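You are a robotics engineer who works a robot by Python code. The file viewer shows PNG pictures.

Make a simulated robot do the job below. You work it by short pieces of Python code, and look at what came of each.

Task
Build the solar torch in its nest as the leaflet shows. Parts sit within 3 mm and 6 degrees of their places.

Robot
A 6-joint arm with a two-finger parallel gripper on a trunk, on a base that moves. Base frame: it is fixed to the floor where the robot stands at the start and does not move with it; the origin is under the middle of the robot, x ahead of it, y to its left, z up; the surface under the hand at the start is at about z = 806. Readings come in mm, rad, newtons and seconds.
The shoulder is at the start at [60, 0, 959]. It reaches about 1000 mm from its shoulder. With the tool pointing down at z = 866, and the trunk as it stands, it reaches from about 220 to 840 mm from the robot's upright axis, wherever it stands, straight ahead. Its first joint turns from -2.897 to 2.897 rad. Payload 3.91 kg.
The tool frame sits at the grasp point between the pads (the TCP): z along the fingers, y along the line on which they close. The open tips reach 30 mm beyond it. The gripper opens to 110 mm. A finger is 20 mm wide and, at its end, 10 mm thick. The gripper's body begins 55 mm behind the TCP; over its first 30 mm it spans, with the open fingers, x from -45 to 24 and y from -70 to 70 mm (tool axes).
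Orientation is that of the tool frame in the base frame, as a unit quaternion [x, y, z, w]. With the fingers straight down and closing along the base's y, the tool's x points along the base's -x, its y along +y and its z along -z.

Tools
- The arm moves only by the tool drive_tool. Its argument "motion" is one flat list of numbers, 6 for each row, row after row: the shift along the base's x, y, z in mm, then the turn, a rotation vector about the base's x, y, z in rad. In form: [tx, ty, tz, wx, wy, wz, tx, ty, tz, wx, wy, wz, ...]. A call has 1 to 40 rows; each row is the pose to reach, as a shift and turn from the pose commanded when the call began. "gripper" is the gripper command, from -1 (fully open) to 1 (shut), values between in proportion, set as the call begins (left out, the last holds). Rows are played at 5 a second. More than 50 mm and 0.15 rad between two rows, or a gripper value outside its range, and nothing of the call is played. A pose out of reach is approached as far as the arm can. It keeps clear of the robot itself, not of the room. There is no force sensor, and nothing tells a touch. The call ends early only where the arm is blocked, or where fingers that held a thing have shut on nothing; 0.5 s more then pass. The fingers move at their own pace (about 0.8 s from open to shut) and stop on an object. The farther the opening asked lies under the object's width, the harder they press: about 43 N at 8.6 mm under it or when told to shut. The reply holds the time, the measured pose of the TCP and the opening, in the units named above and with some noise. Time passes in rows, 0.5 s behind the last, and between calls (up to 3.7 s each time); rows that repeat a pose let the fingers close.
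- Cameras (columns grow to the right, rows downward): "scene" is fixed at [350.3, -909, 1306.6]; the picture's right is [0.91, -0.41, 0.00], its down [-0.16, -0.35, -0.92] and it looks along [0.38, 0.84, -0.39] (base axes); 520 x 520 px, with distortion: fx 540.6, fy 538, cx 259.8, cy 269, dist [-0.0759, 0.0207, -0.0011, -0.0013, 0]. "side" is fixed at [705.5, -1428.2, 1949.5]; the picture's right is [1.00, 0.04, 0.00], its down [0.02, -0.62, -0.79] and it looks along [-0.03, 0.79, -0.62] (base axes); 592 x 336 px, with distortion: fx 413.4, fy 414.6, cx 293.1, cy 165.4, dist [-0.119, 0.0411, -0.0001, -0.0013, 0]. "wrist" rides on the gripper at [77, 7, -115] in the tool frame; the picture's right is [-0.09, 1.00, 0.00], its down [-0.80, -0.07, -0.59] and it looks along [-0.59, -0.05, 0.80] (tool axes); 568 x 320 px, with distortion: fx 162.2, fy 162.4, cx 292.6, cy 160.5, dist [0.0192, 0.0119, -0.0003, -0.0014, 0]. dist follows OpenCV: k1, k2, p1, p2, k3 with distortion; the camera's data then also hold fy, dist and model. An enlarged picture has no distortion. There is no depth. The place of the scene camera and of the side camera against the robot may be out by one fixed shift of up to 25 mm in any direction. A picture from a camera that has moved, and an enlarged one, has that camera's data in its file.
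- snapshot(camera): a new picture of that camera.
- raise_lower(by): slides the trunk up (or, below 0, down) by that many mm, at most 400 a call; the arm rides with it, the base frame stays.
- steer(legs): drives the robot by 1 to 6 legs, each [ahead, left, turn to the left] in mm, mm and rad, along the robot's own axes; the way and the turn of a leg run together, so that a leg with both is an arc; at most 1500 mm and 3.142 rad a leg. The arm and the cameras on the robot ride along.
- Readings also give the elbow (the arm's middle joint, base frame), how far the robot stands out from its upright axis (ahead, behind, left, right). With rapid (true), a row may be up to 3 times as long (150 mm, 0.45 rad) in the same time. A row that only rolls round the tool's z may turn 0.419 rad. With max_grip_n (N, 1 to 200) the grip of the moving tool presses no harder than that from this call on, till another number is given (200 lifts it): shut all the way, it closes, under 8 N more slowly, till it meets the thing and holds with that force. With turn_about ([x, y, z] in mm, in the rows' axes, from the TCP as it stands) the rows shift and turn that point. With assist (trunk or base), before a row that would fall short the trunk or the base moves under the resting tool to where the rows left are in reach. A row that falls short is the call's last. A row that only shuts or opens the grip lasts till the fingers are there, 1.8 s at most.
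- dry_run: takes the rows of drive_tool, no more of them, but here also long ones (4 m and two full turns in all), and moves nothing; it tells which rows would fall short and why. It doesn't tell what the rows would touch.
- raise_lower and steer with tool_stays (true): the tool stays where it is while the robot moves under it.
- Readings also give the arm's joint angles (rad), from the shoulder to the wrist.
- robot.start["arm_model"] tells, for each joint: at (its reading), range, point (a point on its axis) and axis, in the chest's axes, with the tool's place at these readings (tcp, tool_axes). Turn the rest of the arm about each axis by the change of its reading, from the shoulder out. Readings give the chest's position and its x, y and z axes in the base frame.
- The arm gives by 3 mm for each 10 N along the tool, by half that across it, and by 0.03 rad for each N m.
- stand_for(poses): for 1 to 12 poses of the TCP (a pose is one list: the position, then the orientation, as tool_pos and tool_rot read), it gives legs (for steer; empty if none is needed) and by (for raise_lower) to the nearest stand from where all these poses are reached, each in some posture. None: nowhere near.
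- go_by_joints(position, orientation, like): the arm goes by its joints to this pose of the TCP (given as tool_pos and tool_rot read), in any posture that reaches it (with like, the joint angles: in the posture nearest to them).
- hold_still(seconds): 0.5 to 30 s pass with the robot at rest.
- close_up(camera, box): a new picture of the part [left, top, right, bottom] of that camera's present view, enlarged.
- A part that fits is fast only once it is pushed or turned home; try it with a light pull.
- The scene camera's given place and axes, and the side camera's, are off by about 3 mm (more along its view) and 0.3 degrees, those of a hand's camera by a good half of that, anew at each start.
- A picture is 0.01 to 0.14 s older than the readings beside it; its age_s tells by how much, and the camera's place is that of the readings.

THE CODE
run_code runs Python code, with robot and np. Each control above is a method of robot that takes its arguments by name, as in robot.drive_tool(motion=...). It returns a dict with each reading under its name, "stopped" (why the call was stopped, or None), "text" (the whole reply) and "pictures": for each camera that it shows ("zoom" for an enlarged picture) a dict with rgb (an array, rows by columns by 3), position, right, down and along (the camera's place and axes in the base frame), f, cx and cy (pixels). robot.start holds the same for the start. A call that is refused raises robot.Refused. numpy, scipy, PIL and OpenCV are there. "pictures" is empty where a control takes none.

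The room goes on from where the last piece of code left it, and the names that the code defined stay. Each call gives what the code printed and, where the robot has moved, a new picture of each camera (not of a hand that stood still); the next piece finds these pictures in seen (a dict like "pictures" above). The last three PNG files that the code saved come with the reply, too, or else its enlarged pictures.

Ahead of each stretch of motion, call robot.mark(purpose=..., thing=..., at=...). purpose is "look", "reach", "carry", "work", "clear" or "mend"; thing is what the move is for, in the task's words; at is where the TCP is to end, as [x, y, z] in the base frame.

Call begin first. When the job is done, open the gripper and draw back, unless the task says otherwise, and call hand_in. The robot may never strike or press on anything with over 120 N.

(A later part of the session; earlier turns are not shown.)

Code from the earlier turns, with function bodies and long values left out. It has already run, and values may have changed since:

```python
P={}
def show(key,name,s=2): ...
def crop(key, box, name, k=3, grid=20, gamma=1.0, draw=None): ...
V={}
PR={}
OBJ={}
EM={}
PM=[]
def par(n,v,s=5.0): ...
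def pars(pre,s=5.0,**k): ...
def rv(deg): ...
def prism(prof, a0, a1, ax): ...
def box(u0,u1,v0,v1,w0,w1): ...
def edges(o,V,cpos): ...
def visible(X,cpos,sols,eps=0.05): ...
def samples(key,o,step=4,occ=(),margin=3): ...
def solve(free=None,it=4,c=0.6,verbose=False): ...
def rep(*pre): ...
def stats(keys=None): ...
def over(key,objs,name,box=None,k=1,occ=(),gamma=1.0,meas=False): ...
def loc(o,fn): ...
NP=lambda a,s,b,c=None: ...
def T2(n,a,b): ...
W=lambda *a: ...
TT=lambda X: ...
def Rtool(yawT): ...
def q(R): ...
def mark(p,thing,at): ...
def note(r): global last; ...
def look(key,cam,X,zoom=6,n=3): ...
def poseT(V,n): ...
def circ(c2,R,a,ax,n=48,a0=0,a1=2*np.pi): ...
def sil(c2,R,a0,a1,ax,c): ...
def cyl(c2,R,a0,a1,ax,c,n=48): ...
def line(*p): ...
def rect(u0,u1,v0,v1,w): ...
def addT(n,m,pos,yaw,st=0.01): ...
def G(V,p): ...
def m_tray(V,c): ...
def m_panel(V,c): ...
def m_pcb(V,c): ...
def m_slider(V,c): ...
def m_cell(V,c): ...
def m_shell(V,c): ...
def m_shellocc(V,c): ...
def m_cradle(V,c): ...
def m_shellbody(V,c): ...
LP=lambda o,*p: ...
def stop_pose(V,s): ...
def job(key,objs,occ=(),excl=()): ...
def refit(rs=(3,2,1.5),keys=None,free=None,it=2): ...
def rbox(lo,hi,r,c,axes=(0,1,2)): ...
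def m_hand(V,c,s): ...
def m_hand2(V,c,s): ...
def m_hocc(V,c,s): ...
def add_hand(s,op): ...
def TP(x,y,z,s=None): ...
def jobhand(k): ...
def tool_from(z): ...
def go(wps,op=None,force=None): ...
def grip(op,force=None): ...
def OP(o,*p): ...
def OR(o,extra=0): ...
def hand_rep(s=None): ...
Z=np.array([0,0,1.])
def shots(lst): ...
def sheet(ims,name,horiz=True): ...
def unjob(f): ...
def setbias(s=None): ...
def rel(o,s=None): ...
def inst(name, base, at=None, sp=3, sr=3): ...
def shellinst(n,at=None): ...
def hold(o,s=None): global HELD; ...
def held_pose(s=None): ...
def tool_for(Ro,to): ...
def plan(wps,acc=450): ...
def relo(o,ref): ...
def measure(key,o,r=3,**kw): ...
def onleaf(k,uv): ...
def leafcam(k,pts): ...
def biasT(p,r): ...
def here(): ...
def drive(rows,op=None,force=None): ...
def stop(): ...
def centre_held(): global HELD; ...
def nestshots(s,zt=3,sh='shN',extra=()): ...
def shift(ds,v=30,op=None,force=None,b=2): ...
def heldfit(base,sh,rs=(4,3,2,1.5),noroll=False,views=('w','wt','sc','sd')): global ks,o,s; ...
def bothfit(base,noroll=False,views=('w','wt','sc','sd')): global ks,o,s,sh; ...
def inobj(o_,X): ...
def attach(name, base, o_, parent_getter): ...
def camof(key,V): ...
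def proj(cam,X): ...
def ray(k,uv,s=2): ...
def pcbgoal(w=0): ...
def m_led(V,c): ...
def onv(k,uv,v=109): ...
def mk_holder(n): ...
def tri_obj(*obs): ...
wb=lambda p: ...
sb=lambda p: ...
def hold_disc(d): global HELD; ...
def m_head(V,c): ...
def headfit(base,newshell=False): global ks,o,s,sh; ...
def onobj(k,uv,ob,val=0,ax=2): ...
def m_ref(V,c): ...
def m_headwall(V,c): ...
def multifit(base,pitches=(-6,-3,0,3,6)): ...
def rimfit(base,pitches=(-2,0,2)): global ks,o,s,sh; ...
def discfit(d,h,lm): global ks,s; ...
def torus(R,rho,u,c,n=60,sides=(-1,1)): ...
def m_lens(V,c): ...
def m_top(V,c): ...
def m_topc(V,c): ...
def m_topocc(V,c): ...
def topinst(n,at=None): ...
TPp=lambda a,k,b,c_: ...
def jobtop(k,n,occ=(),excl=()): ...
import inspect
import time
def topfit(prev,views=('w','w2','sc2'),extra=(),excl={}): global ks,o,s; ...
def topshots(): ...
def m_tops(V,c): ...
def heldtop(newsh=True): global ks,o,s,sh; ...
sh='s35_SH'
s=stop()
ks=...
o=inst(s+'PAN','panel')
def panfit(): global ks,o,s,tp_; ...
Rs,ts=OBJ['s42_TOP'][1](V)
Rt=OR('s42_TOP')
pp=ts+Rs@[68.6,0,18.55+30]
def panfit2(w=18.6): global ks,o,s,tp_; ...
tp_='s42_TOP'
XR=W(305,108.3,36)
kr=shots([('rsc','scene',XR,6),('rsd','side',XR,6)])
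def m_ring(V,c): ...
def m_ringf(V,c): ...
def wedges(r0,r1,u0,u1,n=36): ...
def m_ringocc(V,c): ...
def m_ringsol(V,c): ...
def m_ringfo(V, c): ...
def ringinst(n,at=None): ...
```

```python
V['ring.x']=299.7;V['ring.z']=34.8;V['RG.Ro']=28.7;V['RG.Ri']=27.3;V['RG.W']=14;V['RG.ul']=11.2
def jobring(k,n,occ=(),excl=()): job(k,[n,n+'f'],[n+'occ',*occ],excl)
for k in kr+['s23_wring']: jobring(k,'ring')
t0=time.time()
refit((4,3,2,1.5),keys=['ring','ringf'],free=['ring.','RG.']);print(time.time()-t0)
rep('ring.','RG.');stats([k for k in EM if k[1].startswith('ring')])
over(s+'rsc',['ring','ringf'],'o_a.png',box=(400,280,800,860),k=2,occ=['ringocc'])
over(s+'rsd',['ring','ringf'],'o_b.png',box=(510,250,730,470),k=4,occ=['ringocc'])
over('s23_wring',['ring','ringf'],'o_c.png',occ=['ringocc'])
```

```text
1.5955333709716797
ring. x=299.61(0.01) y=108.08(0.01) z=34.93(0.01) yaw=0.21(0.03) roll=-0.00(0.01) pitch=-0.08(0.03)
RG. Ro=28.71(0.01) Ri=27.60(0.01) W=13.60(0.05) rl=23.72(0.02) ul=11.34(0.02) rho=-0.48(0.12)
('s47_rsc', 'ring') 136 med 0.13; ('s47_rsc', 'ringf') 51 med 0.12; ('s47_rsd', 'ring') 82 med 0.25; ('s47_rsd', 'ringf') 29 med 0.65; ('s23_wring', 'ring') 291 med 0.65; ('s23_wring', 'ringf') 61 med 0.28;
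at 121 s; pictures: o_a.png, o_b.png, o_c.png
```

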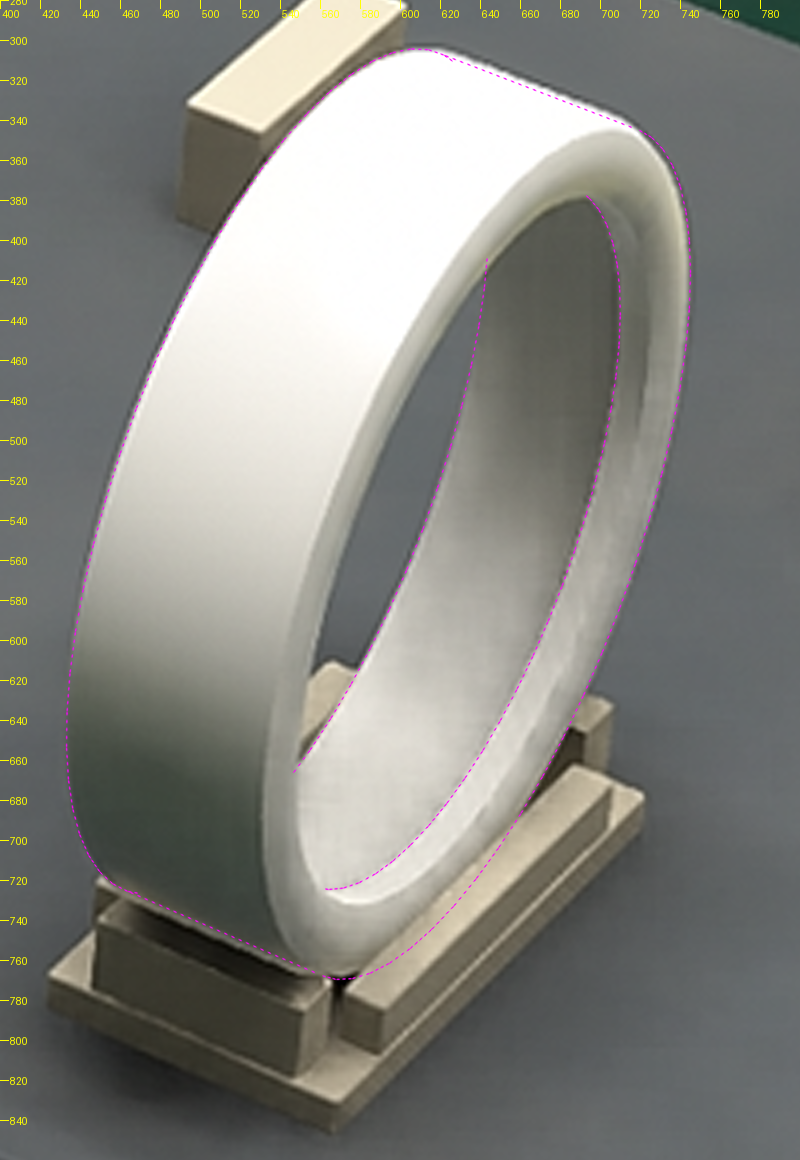

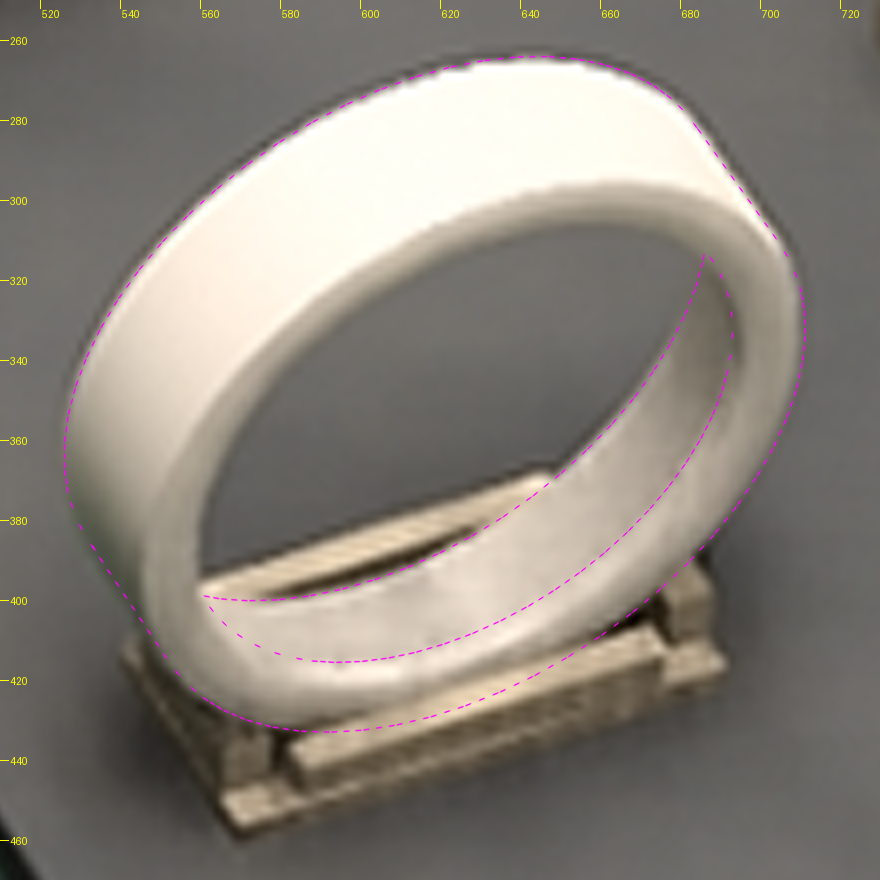

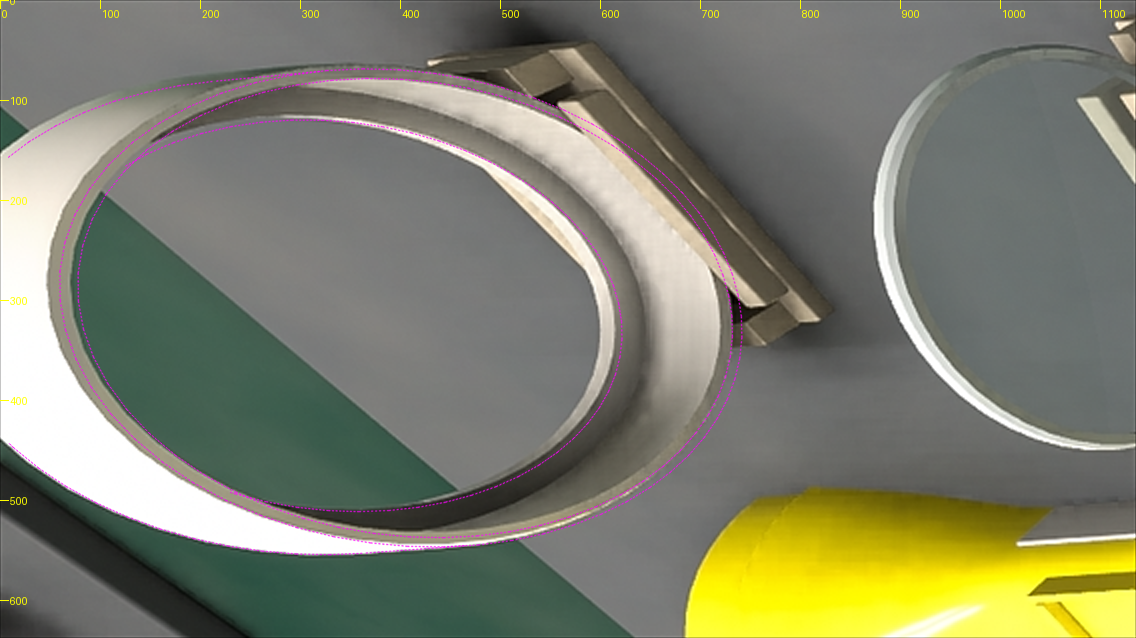

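```python
unjob(lambda k:k[0]=='s23_wring' and k[1].startswith('ring'))
V['RG.rho']=1.0;V['RG.W']=14.3;V['RG.Ro']=29.0;PR['RG.rho']=(1.0,0.2)
ringinst('ringW',OBJ['ring'][1](V))
OBJ['hringocc']=(lambda V,c:([box(-3.5,-0.3,-15,15,-32,-24.5),box(14.5,18,-15,15,-32,-24.5)],[]),OBJ['ring'][1])
for k in kr: jobring(k,'ring',['hringocc'])
jobring('s23_wring','ringW',['hringocc'])
PM[:]=[('s23_wring',LP('ringW',0,0,0),tuple(2*proj(camof('s23_wring',V),OP('ring',0,0,0))+np.array([-9,-3.5])),0.5)]
solve(['ringW.']);PM[:]=[]
refit((3,2,1.5,1.5),keys=['ring','ringf','ringW','ringWf'],free=['ring','RG.'])
rep('ring.','ringW.','RG.');stats([k for k in EM if k[1].startswith('ring')])
over(s+'rsc',['ring','ringf'],'o_a.png',box=(400,280,800,860),k=2,occ=['ringocc','hringocc'])
over('s23_wring',['ringW','ringWf'],'o_c.png',occ=['ringWocc'])
```

```text
ring. x=299.71(0.03) y=107.97(0.06) z=34.92(0.05) yaw=0.07(0.04) roll=-0.00(0.01) pitch=-0.17(0.04)
ringW. x=300.57(0.17) y=107.60(0.05) z=34.90(0.10) yaw=0.06(0.03) roll=-0.00(0.01) pitch=-0.05(0.03)
RG. Ro=28.71(0.02) Ri=27.25(0.02) W=13.70(0.04) rl=23.86(0.02) ul=11.15(0.02) rho=0.30(0.09)
('s47_rsc', 'ring') 134 med 0.10; ('s47_rsc', 'ringf') 44 med 0.09; ('s47_rsd', 'ring') 82 med 0.25; ('s47_rsd', 'ringf') 20 med 0.27; ('s23_wring', 'ringW') 524 med 0.13; ('s23_wring', 'ringWf') 65 med 0.80;
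at 121 s; pictures: o_a.png, o_c.png
```

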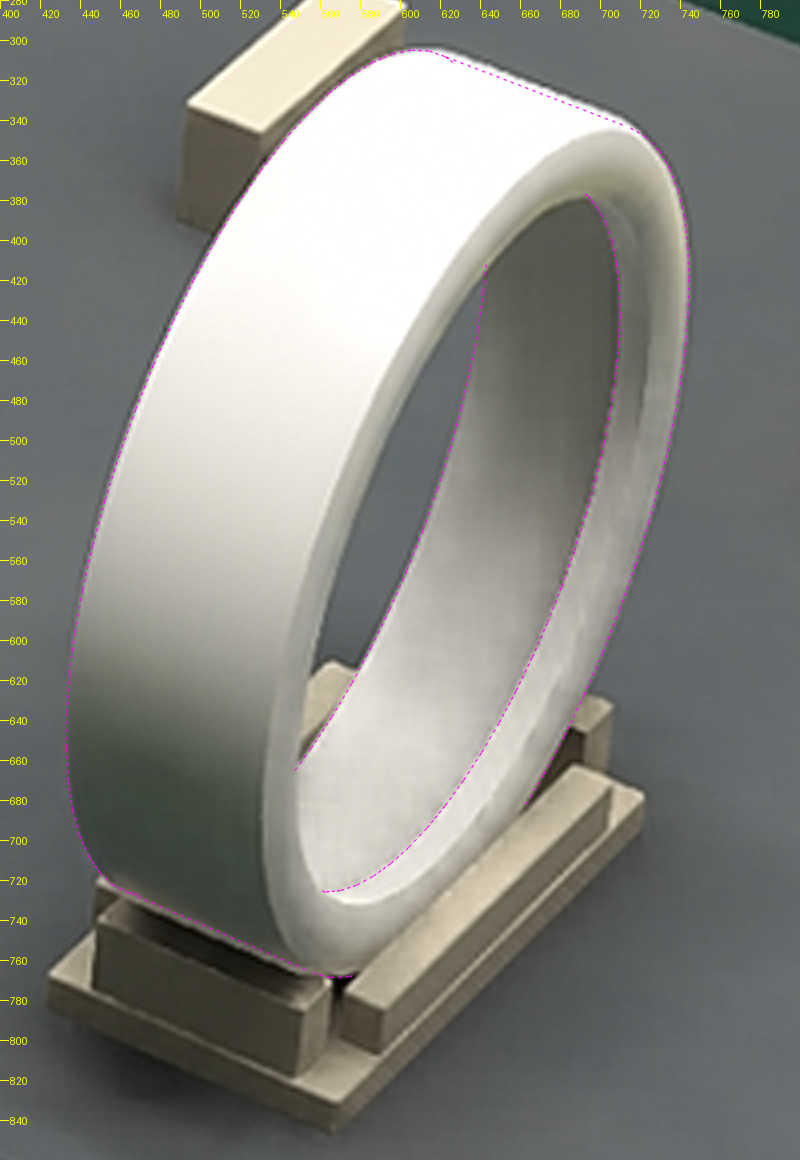

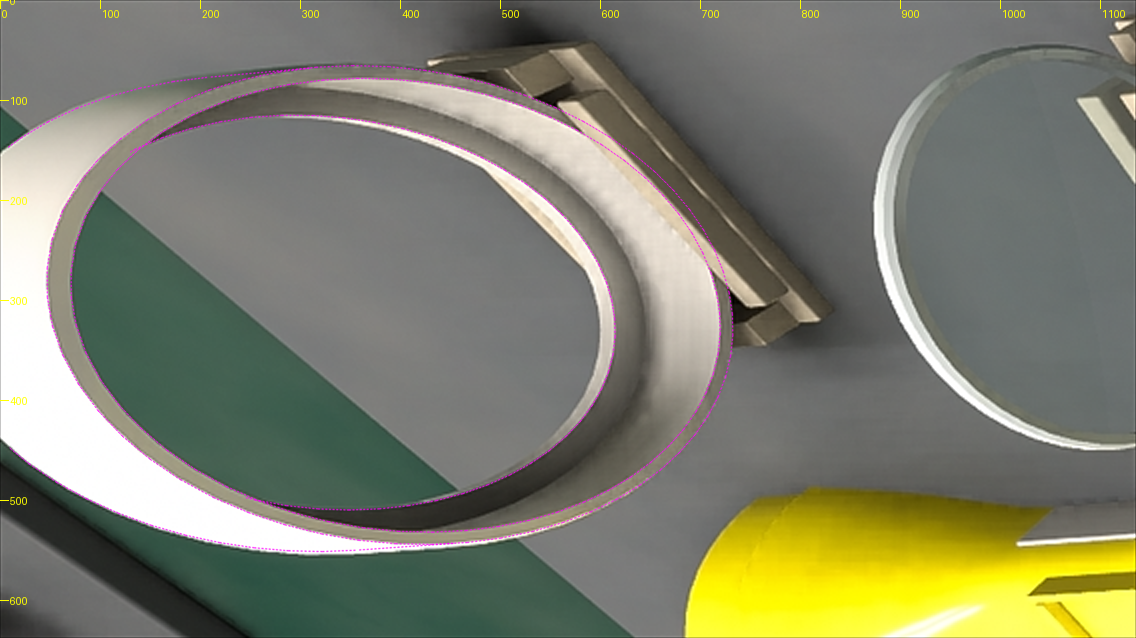

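```python
par('RG.Rr',28.7,1);V['RG.Ro']=29.1;V['RG.rho']=1;V['RG.W']=13.9
def m_ring(V,c):
    g=G(V,'RG');c=np.asarray(c)
    return [],[circ((0,0),g('Rr'),0,0,60),circ((0,0),g('Ri'),0,0,60),circ((0,0),g('rl'),g('ul'),0,60),sil((0,0),g('Ro'),1.5,g('W')-g('rho')-0.5,0,c)]
for n in('ring','ringW'): OBJ[n]=(m_ring,OBJ[n][1])
refit((2,1.5,1.5),keys=['ring','ringf','ringW','ringWf'],free=['ring','RG.'])
rep('ring.','ringW.','RG.');stats([k for k in EM if k[1].startswith('ring')])
mark('clear','solar panel',here()[0]+Z*22)
shift(Z*22,60)
tp_='s42_TOP';panfit2()
```

```text
ring. x=299.69(0.03) y=107.99(0.07) z=34.89(0.05) yaw=0.02(0.04) roll=-0.00(0.01) pitch=-0.14(0.04)
ringW. x=300.83(0.18) y=107.67(0.05) z=34.76(0.10) yaw=0.12(0.03) roll=-0.00(0.01) pitch=0.02(0.03)
RG. Ro=29.13(0.02) Ri=27.26(0.02) W=13.95(0.04) rl=23.87(0.02) ul=11.16(0.02) rho=1.67(0.10) Rr=28.70(0.02)
('s47_rsc', 'ring') 120 med 0.06; ('s47_rsc', 'ringf') 45 med 0.08; ('s47_rsd', 'ring') 57 med 0.21; ('s47_rsd', 'ringf') 20 med 0.14; ('s23_wring', 'ringW') 533 med 0.12; ('s23_wring', 'ringWf') 67 med 0.18; 
t=122.1 rows=4 T=[ 67.43  -0.44 109.7 ] read-cmd=[-0.59 -0.05  0.12] rot=[ 0.09 -0.07  0.  ] open=1.1 stopped=None
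('s48_sc', 'hand_s48_') 104 med 0.17; ('s48_sc', 'hand2_s48_') 100 med 0.40; ('s48_wt', 'nest') 340 med 0.10; ('s48_w', 's48_PANt') 74 med 0.45; ('s48_sc', 's48_PANt') 141 med 0.33; ('s48_sd', 's48_PANt') 51 med 0.80; ('s48_w', 's48_TOP') 90 med 0.16; ('s48_wt', 's48_TOP') 76 med 0.17; ('s48_sc', 's48_TOP') 333 med 0.19; ('s48_sb', 's48_TOP') 421 med 0.11; ('s48_sd', 's48_TOP') 190 med 0.23; ('s48_wt', 's48_TOPs') 85 med 0.18; 
s48_ TCP T [ 67.55  -1.03 108.76] fit-read [ 1.46 -1.39 -0.26] [-0.05  0.11  0.06] fit-cmd [-0.47 -0.64 -0.82] [-0.07 -0.06 -0.04] op 2.46
tips in s48_TOP frame [68.68  0.27 35.11] roll,pitch,yaw [ 0.21  0.19 -0.1 ]
s48_PAN in s48_TOP [68.32  0.3  18.41] roll,pitch,yaw [3.28 1.09 0.88]
s48_TOP in nest [ 0.71  0.42 40.25] roll,pitch,yaw [-0.07  0.   -0.03]
at 122 s; pictures: scene, wrist, side, o_a.png, o_b.png
```

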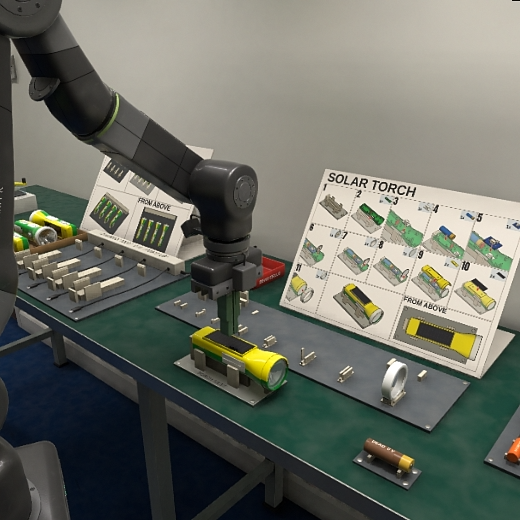

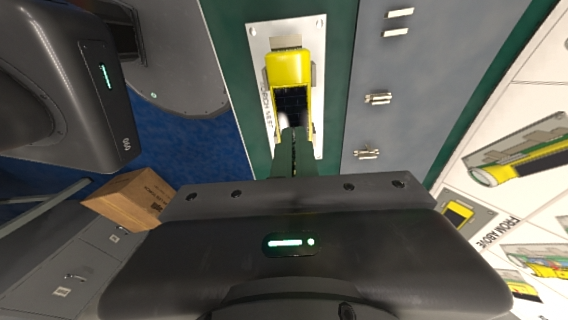

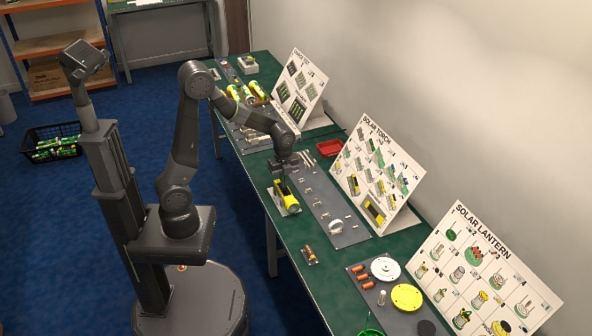

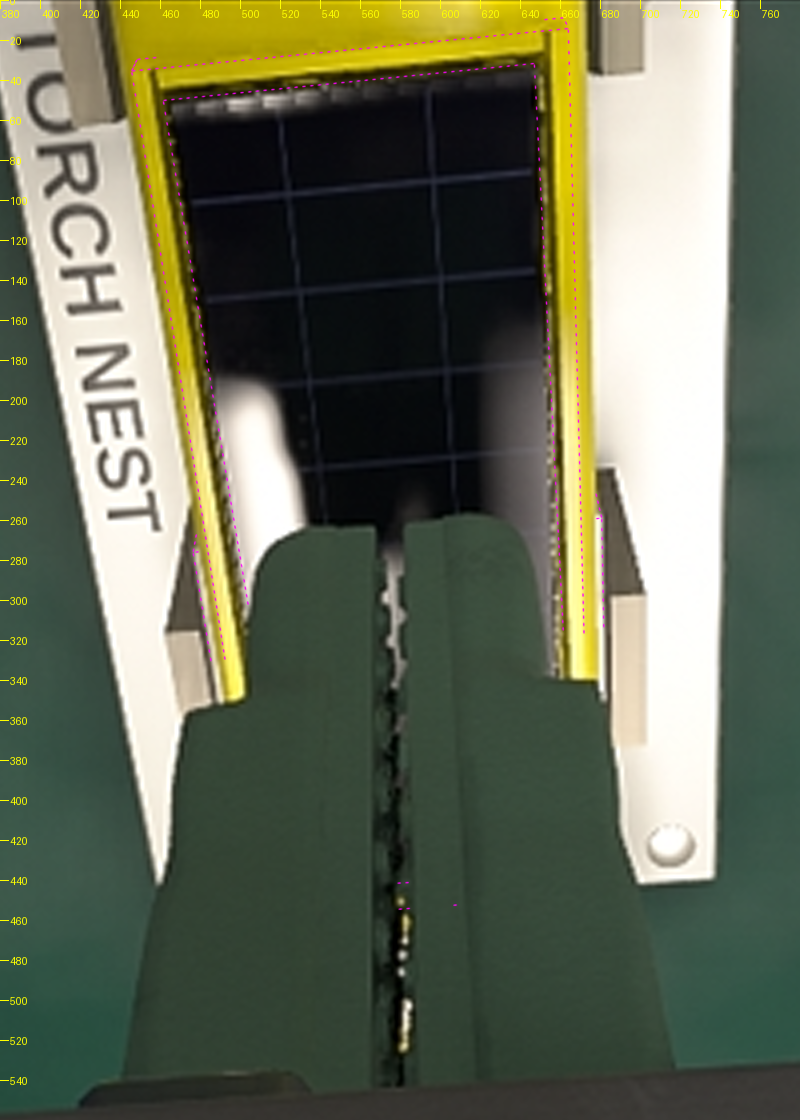

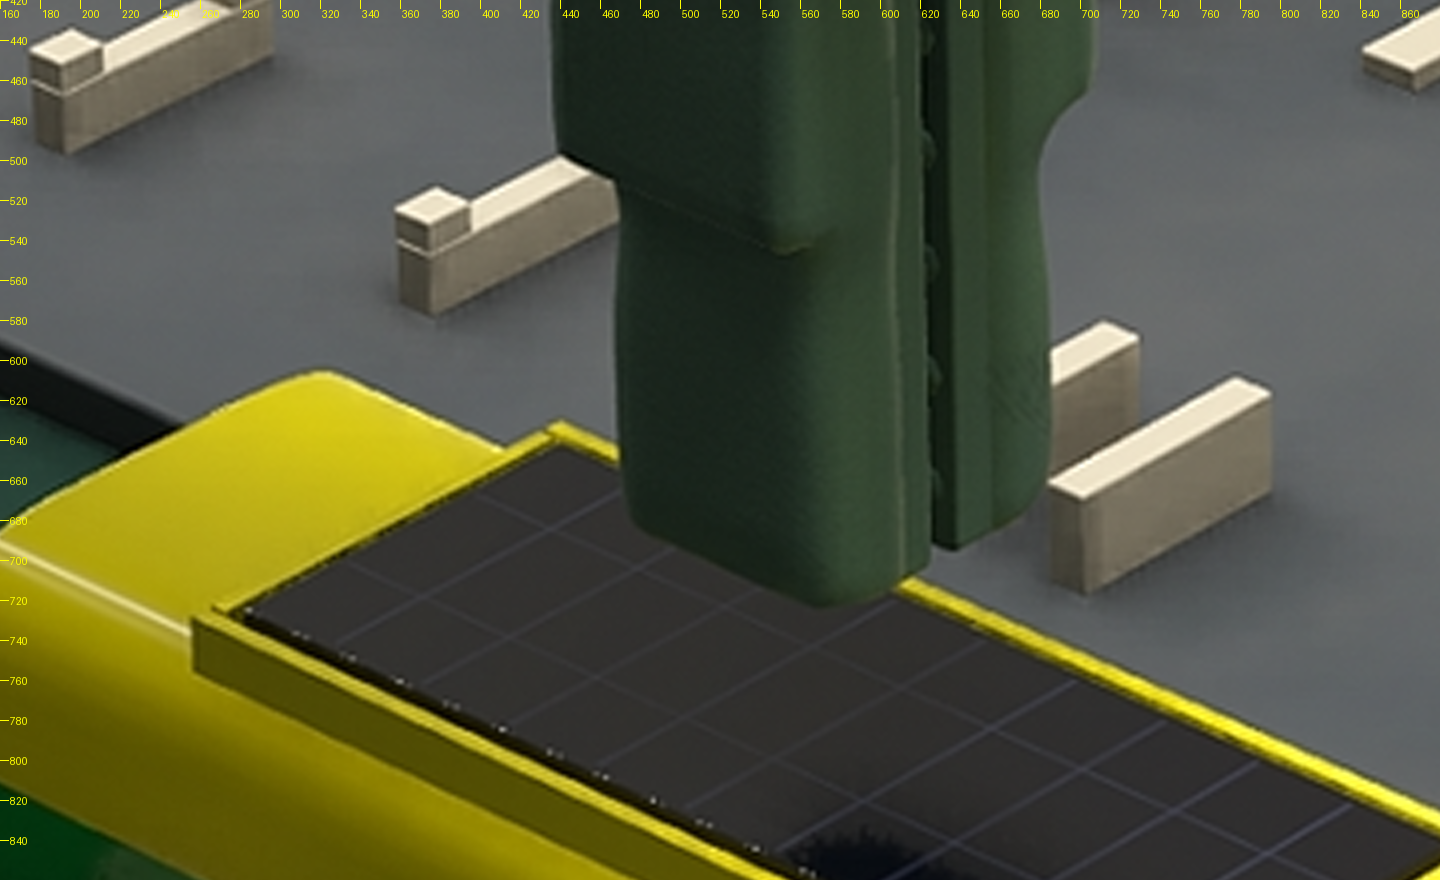

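```python
from scipy.ndimage import map_coordinates,gaussian_filter
from scipy.optimize import minimize
def gridfit(keys,ref,w0,stop_=None,gv=None,du=None,c0=68.55):
    Rs,ts=OBJ[ref][1](V);ims={}
    for k in keys:
        g=np.asarray(P[k]['rgb'],float);b=g[...,2]-0.6*g[...,0];ims[k]=np.clip(gaussian_filter(b,0.7)-gaussian_filter(b,2.0),-6,6)
    def pts(gv,du):
        a=[(du*i,v,0) for i in range(-4,5) for v in np.linspace(-12,12,25)]+[(u,j*gv,0) for j in(-1,1) for u in np.linspace(-37,37,75)];return np.array(a)
    def X(x): return (pts(gv or x[6],du or x[7])@rv(x[3:6]).T+[c0+x[0],x[1],x[2]])@Rs.T+ts
    x0=np.array([0,0,w0,0,0,0,5.5,8.3]);ok={}
    for k in keys:
        cam=camof(k,V);st=P[k]['stop'];ok[k]=visible(X(x0),cam[1],edges('hocc_'+st,V,cam[1])[1])
    def f(x):
        t=0
        for k in keys: p=proj(camof(k,V),X(x)[ok[k]]);t-=map_coordinates(ims[k],[p[:,1],p[:,0]],order=1).mean()
        return t
    best=min((minimize(f,x0+np.r_[np.random.randn(3)*0.25,np.zeros(5)],method='Powell',options=dict(xtol=1e-2,ftol=1e-4,direc=np.eye(8)*0.1)) for _ in range(8)),key=lambda r:r.fun)
    print(keys,best.x.round(2),round(best.fun,2));return best.x
x=gridfit(['s41_pw','s41_psc','s42_w'],'panel',0,c0=0)
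GV,DU=x[6],x[7]
for st,w in(('s46_',20.05),('s47_',18.7),('s48_',18.7)): gridfit([st+'w',st+'sc',st+'sb'],'s42_TOP',w,gv=GV,du=DU)
```

```text
['s41_pw', 's41_psc', 's42_w'] [ 0.11  0.07  0.18 -0.05 -0.04 -0.12  6.24  8.31] -10.71
['s46_w', 's46_sc', 's46_sb'] [-0.01 -0.29 20.23 -0.17 -0.06 -0.11  5.5   8.3 ] -10.45
['s47_w', 's47_sc', 's47_sb'] [ 0.09 -0.19 18.94  0.11 -0.06 -0.14  5.5   8.3 ] -8.84
['s48_w', 's48_sc', 's48_sb'] [ 0.18 -0.21 19.14 -0.13 -0.   -0.03  5.5   8.3 ] -8.61
at 122 s; pictures: none, as the robot has not moved
```

```python
biasT([-0.3,-0.3,-1.3],[-0.3,-0.2,-0.1])
p0,R0=here();pt=OP('ring',10.5,0,10);Rt=OR('ring')
mark('reach','ring',pt)
go([(p0+Z*16,R0,120,14),(np.r_[pt[:2],p0[2]+16],Rt,240,26),(pt+Z*36,Rt,100,2)],op=76,force=40)
def ringshots(lm):
    return shots([('w','wrist',TP(6,0,5),3.0),('wt','wrist',lm,2.6),('sc','scene',TP(0,0,4),5.5),('sd','side',TP(0,0,15),6)])
def ringfit0():
    global s,o,ks
    s=stop();o=ringinst(s+'RG',OBJ['ring'][1](V));ks=ringshots(OP('hlens',15,0,0))
    job(s+'sc',['hand_'+s,'hand2_'+s],['hocc_'+s,o+'sol']);job(s+'wt',['hlens','tray'],['hbig_'+s,o+'sol'])
    refit((12,8,5,3),keys=ks,free=[s+'.'])
    for k in('w','sc','sd'): jobring(s+k,o,['hocc_'+s,'hringocc'])
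    refit((3,2,1.5),keys=ks,free=[s]);stats([k for k in EM if k[0] in ks]);hand_rep();rel(o);relo(o,'ring')
    over(s+'w',[o,o+'f'],'o_a.png',occ=['hocc_'+s,o+'occ']);over(s+'sc',[o,o+'f','hand_'+s],'o_b.png',occ=['hocc_'+s,o+'occ'])
ringfit0()
```

```text
t=125.0 rows=12 T=[310.09 107.75  80.3 ] read-cmd=[-0.38 -0.55 -1.92] rot=[-0.14 -0.24  0.36] open=75.9 stopped=None
('s49_sc', 'hand_s49_') 132 med 0.28; ('s49_sc', 'hand2_s49_') 85 med 0.35; ('s49_wt', 'hlens') 188 med 0.20; ('s49_w', 's49_RG') 120 med 0.28; ('s49_w', 's49_RGf') 30 med 0.72; ('s49_sc', 's49_RG') 63 med 0.16; ('s49_sc', 's49_RGf') 37 med 0.09; ('s49_sd', 's49_RG') 53 med 0.14; ('s49_sd', 's49_RGf') 20 med 0.26; 
s49_ TCP T [310.38 108.54  79.87] fit-read [-0.17  1.01  0.99] [-0.14 -0.04  0.03] fit-cmd [-0.09  0.24 -2.34] [-0.21 -0.13  0.28] op 77.68
tips in s49_RG frame [10.67  1.02 14.51] roll,pitch,yaw [0.09 0.55 0.42]
s49_RG in ring [ 0.11 -0.42  0.38] roll,pitch,yaw [-0.   -0.35 -0.04]
at 125 s; pictures: scene, wrist, side, o_a.png, o_b.png
```

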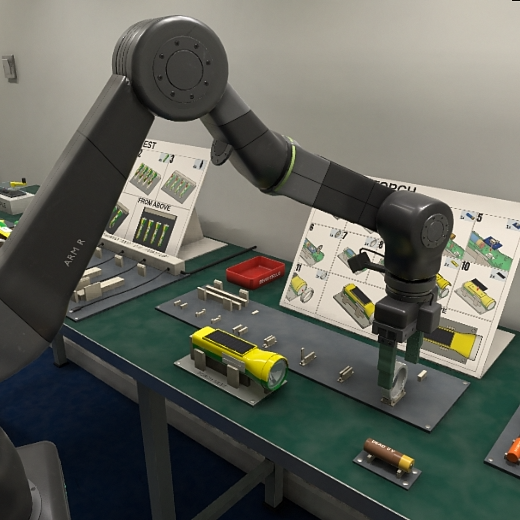

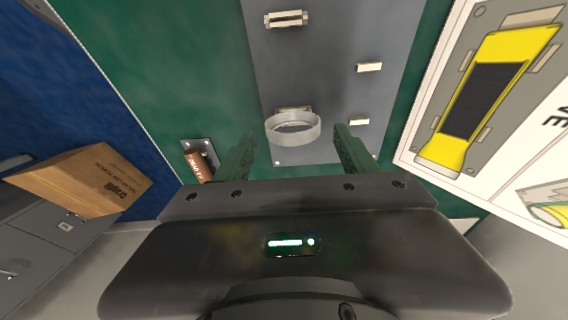

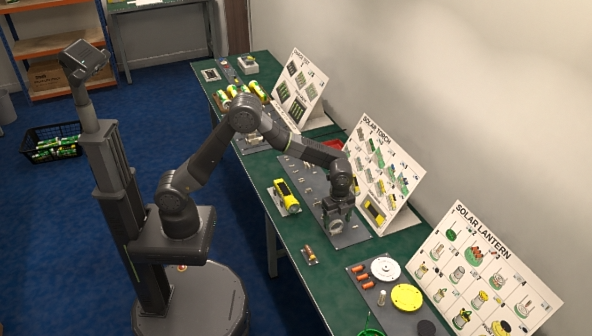

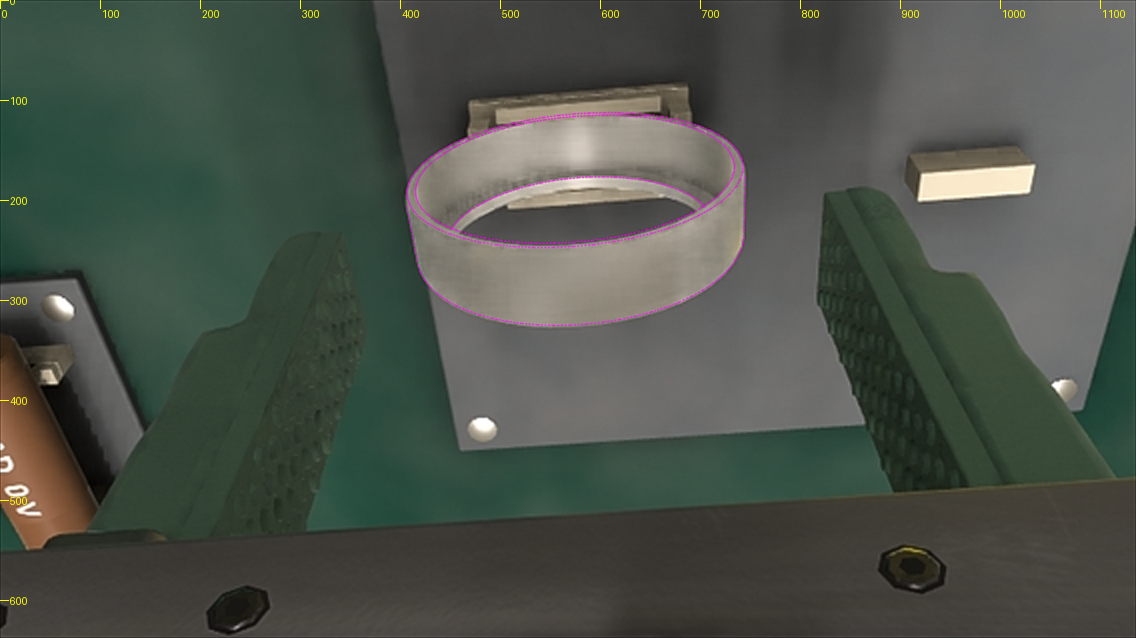

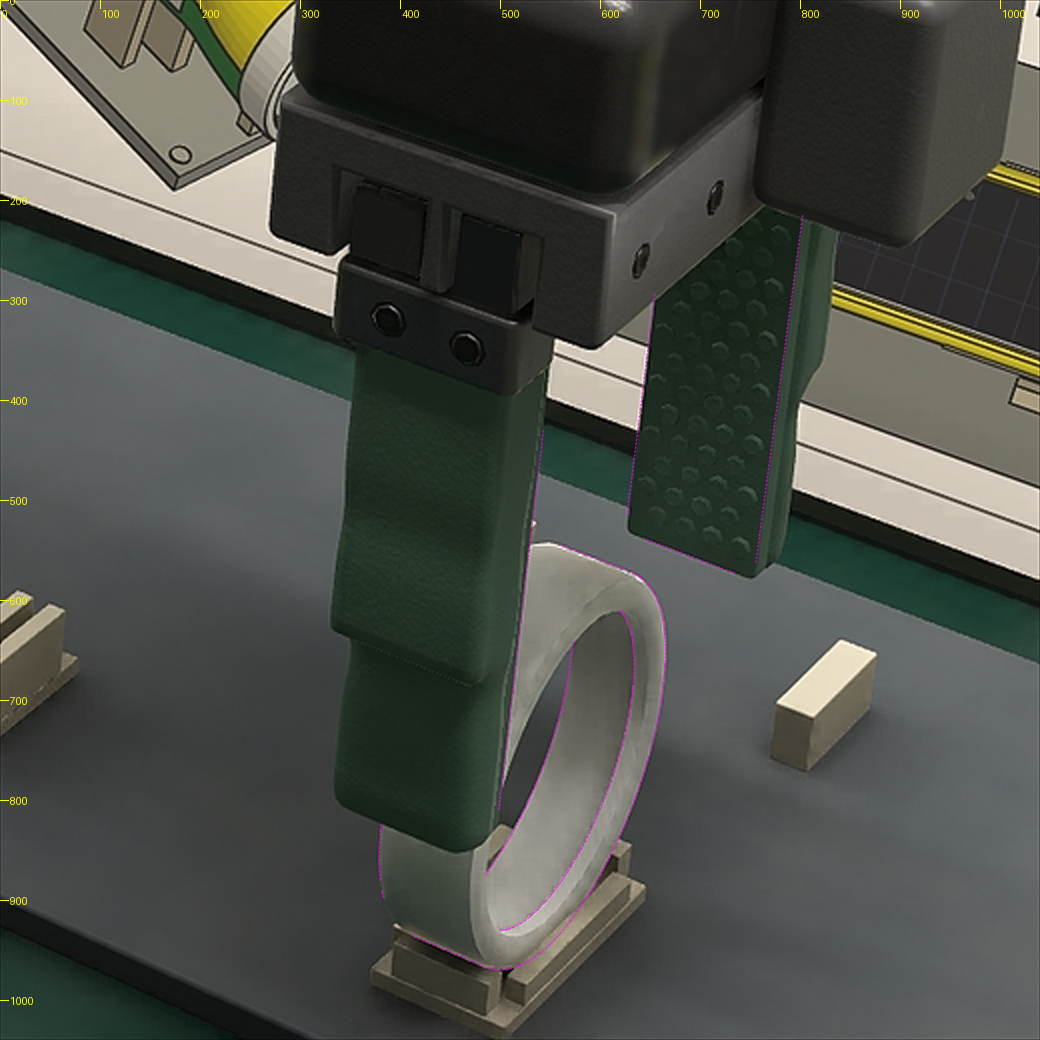

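```python
biasT([-0.2,0.2,-1.8],[-0.25,-0.15,0.1])
pt=OP('ring',10.6,0,10);Rt=OR('ring')
mark('reach','ring',pt)
go([(pt,Rt,80,2)])
r=grip(0,40)
assert 54<r['opening']<59
Ro_,to_=OBJ['ring'][1](V);HELD=(Rt.T@Ro_,Rt.T@(to_-pt))
biasT([-0.4,-0.4,-1.2],[-0.2,-0.2,0])
Rs,ts=OBJ['s42_TOP'][1](V);p0,R0=here()
p1,R1=tool_for(Rs,ts+Rs@[168.7+5,0,0])
mark('carry','ring',p1-Rs[:,0]*15.8)
go([(p0+Z*26,R0,70,12),(p1+Rs[:,0]*32+Z*2,R1,160,18),(p1,R1,50,2)])
def m_head(V,c):
    g=G(V,'TP');return [],[circ((0,0),g('r2'),g('st'),0,24,0,np.pi),sil((0,0),V['SH.R'],159,167,0,np.asarray(c))]
def m_headocc(V,c): return [np.concatenate([circ((0,0),26.7,150,0,36),circ((0,0),26.7,167.5,0,36)])],[]
def ringfit():
    global s,o,ks,tp_
    s=stop();o=ringinst(s+'RG',held_pose());tp0=tp_;tp_=topinst(s+'TOP',OBJ[tp0][1](V));OBJ[tp_+'h']=(m_headocc,OBJ[tp_][1])
    ks=shots([('w','wrist',TP(14,0,5),3.0),('wt','wrist',OP(tp_,95,0,0),2.2),('sc','scene',TP(10,0,4),5.5),('sa','scene',OP(tp_,55,0,0),6),('sd','side',OP(tp_,120,0,0),6)])
    job(s+'sc',['hand_'+s,'hand2_'+s],['hocc_'+s,o+'sol',tp_+'occ',tp_+'h']);job(s+'wt',['nest'],['hbig_'+s,sh+'body',tp_+'occ',tp_,o+'sol'])
    refit((12,8,5,3),keys=ks,free=[s+'.']);ringinst(o,held_pose())
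    for k in('w','sc','sd'): jobring(s+k,o,['hocc_'+s,tp_+'occ',tp_+'h'])
    for k in('w','wt','sc','sa','sd'): job(s+k,[tp_],['hocc_'+s,tp_+'occ',o+'sol'])
    refit((5,4,3,2,1.5),keys=ks,free=[s]);ringrep()
def ringrep():
    stats([k for k in EM if k[0] in ks]);hand_rep();rel(o);relo(o,tp_);relo(tp_,'nest');hold(o)
    over(s+'w',[o,o+'f',tp_],'o_a.png',occ=['hocc_'+s,o+'occ',tp_+'occ',tp_+'h']);over(s+'sc',[o,o+'f',tp_],'o_b.png',occ=['hocc_'+s,o+'occ',tp_+'occ',tp_+'h'])
tp_='s42_TOP';ringfit();relo(o,'s42_TOP')
```

```text
t=126.1 rows=5 T=[311.12 107.6   45.  ] read-cmd=[ 0.65 -0.2  -1.72] rot=[-0.15 -0.09 -0.01] open=75.9 stopped=None
t=127.3 rows=1 T=[310.46 107.35  45.3 ] read-cmd=[-0.01 -0.44 -1.42] rot=[-0.   -0.54 -0.01] open=56.6 stopped=None
t=130.2 rows=13 T=[183.43  -0.13  54.6 ] read-cmd=[ 0.1   0.57 -0.14] rot=[-0.07 -0.27 -0.26] open=56.6 stopped=None
('s50_sc', 'hand_s50_') 109 med 0.41; ('s50_sc', 'hand2_s50_') 93 med 0.32; ('s50_wt', 'nest') 314 med 0.10; ('s50_w', 's50_RG') 112 med 0.20; ('s50_w', 's50_RGf') 28 med 0.08; ('s50_sc', 's50_RG') 67 med 0.08; ('s50_sc', 's50_RGf') 49 med 0.12; ('s50_sd', 's50_RG') 50 med 0.31; ('s50_sd', 's50_RGf') 29 med 0.17; ('s50_w', 's50_TOP') 59 med 0.13; ('s50_wt', 's50_TOP') 241 med 0.36; ('s50_sc', 's50_TOP') 153 med 0.06; ('s50_sa', 's50_TOP') 365 med 0.10; ('s50_sd', 's50_TOP') 67 med 0.16; 
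s50_ TCP T [183.56  -0.89  54.04] fit-read [-0.26  0.58  0.38] [-0.13  0.07  0.03] fit-cmd [ 0.24 -0.18 -0.7 ] [-0.34 -0.12 -0.18] op 58.63
tips in s50_RG frame [ 10.53   0.   -20.16] roll,pitch,yaw [ 0.01  0.28 -0.02]
s50_RG in s50_TOP [174.14   0.27   0.5 ] roll,pitch,yaw [-0.23  0.04 -0.12]
s50_TOP in nest [ 0.69  0.6  39.97] roll,pitch,yaw [ 0.05 -0.1  -0.02]
s50_RG in s42_TOP [174.27   0.22   0.65] roll,pitch,yaw [-0.14 -0.06 -0.16]
at 130 s; pictures: scene, wrist, side, o_a.png, o_b.png
```

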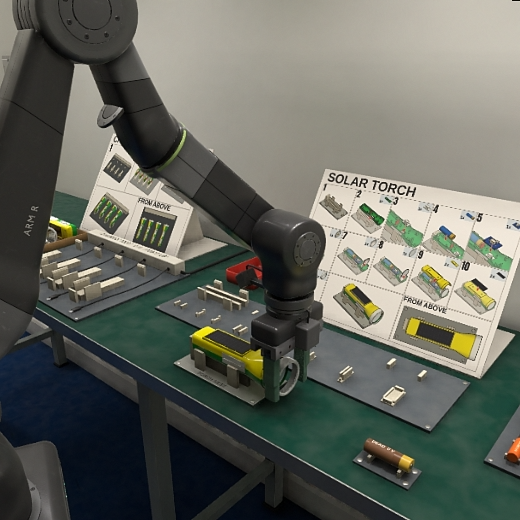

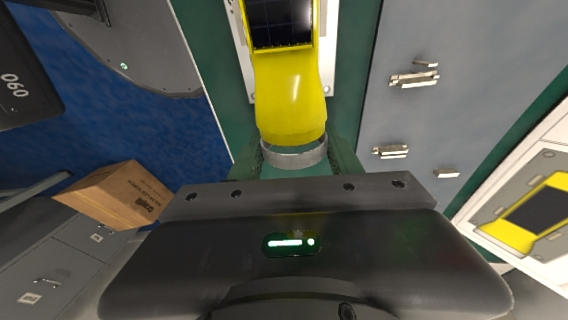

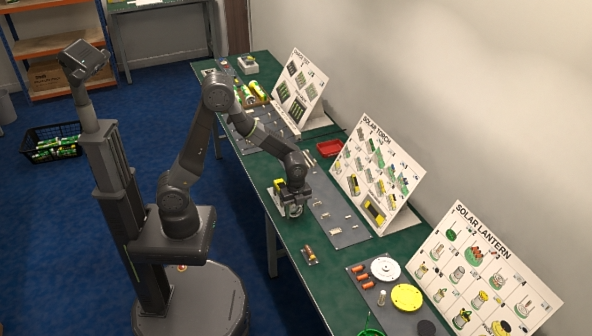

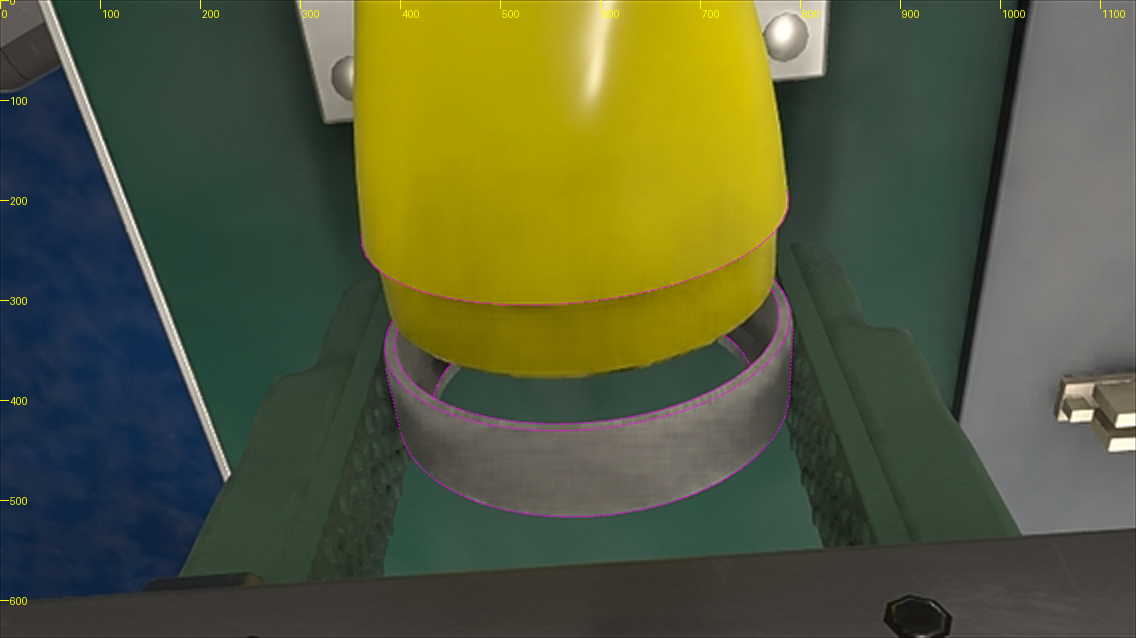

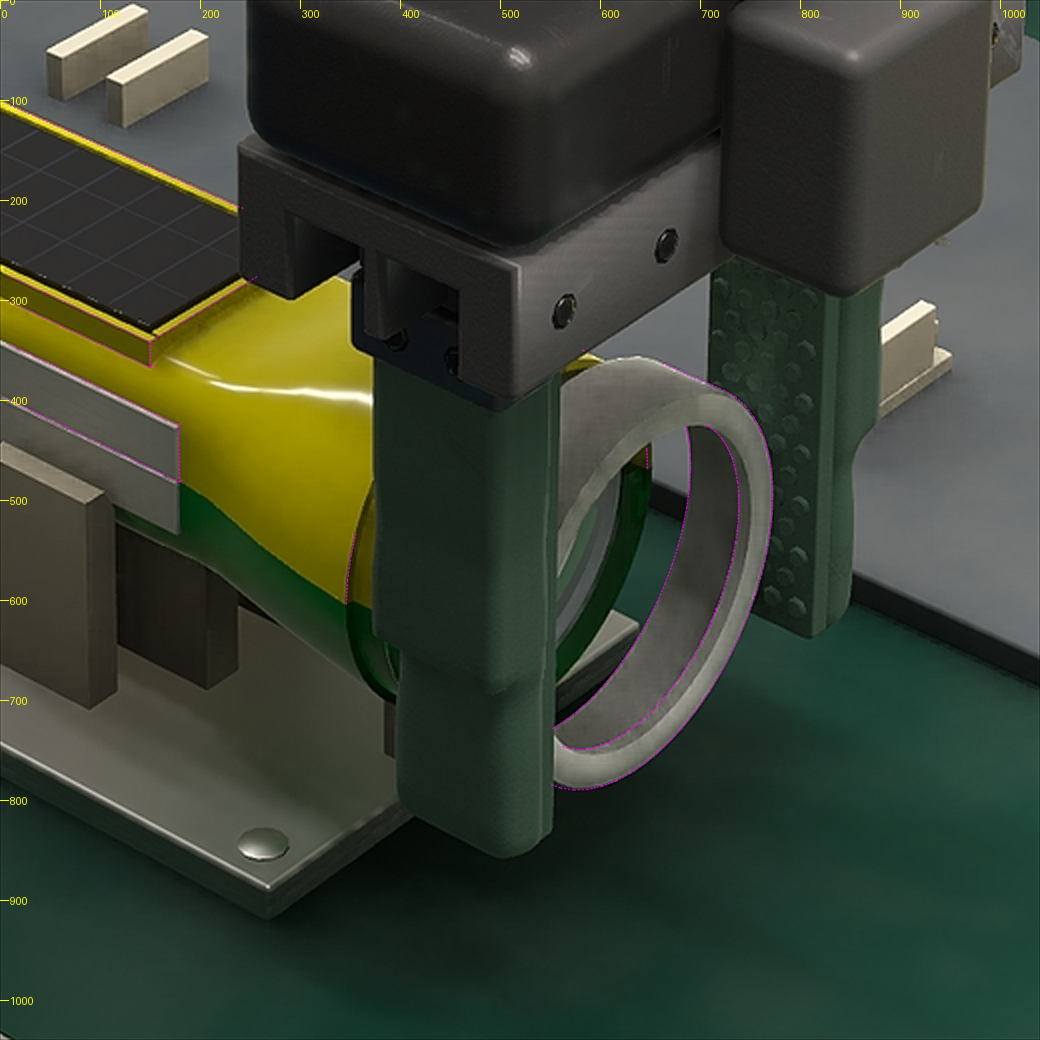

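```python
biasT([0,-0.25,-0.9],[-0.3,-0.15,-0.1])
Rs,ts=OBJ['s42_TOP'][1](V)
pa,R1=tool_for(Rs,ts+Rs@[171,0,0.1]);pb,_=tool_for(Rs,ts+Rs@[165.7,0,0.1])
mark('work','ring',tool_for(Rs,ts+Rs@[157.3,0,0])[0])
go([(pa,R1,14,1),(pb,R1,10,1)])
tp_='s42_TOP';ringfit();relo(o,'s42_TOP')
```

```text
t=131.5 rows=5 T=[174.83  -1.31  53.3 ] read-cmd=[-0.17 -0.45 -1.08] rot=[-0.17 -0.36 -0.34] open=56.6 stopped=None
('s51_sc', 'hand_s51_') 112 med 0.15; ('s51_sc', 'hand2_s51_') 96 med 0.30; ('s51_wt', 'nest') 323 med 0.12; ('s51_w', 's51_RG') 107 med 0.15; ('s51_w', 's51_RGf') 30 med 0.21; ('s51_sc', 's51_RG') 35 med 0.18; ('s51_sc', 's51_RGf') 49 med 0.05; ('s51_sd', 's51_RG') 28 med 0.21; ('s51_sd', 's51_RGf') 28 med 0.28; ('s51_w', 's51_TOP') 57 med 0.12; ('s51_wt', 's51_TOP') 260 med 0.28; ('s51_sc', 's51_TOP') 175 med 0.19; ('s51_sa', 's51_TOP') 348 med 0.12; ('s51_sd', 's51_TOP') 52 med 0.16; 
s51_ TCP T [174.85  -1.21  53.14] fit-read [ 0.26  0.44 -0.43] [-0.1  -0.05 -0.04] fit-cmd [-0.15 -0.35 -1.24] [-0.43 -0.33 -0.29] op 58.34
tips in s51_RG frame [ 10.75  -0.04 -20.12] roll,pitch,yaw [-0.    0.   -0.19]
s51_RG in s51_TOP [165.35   0.04  -0.28] roll,pitch,yaw [-0.03  0.09 -0.  ]
s51_TOP in nest [ 0.66  0.45 40.14] roll,pitch,yaw [-0.13  0.   -0.  ]
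s51_RG in s42_TOP [165.45  -0.08  -0.26] roll,pitch,yaw [-0.13  0.1  -0.02]
at 132 s; pictures: scene, wrist, side, o_a.png, o_b.png
```

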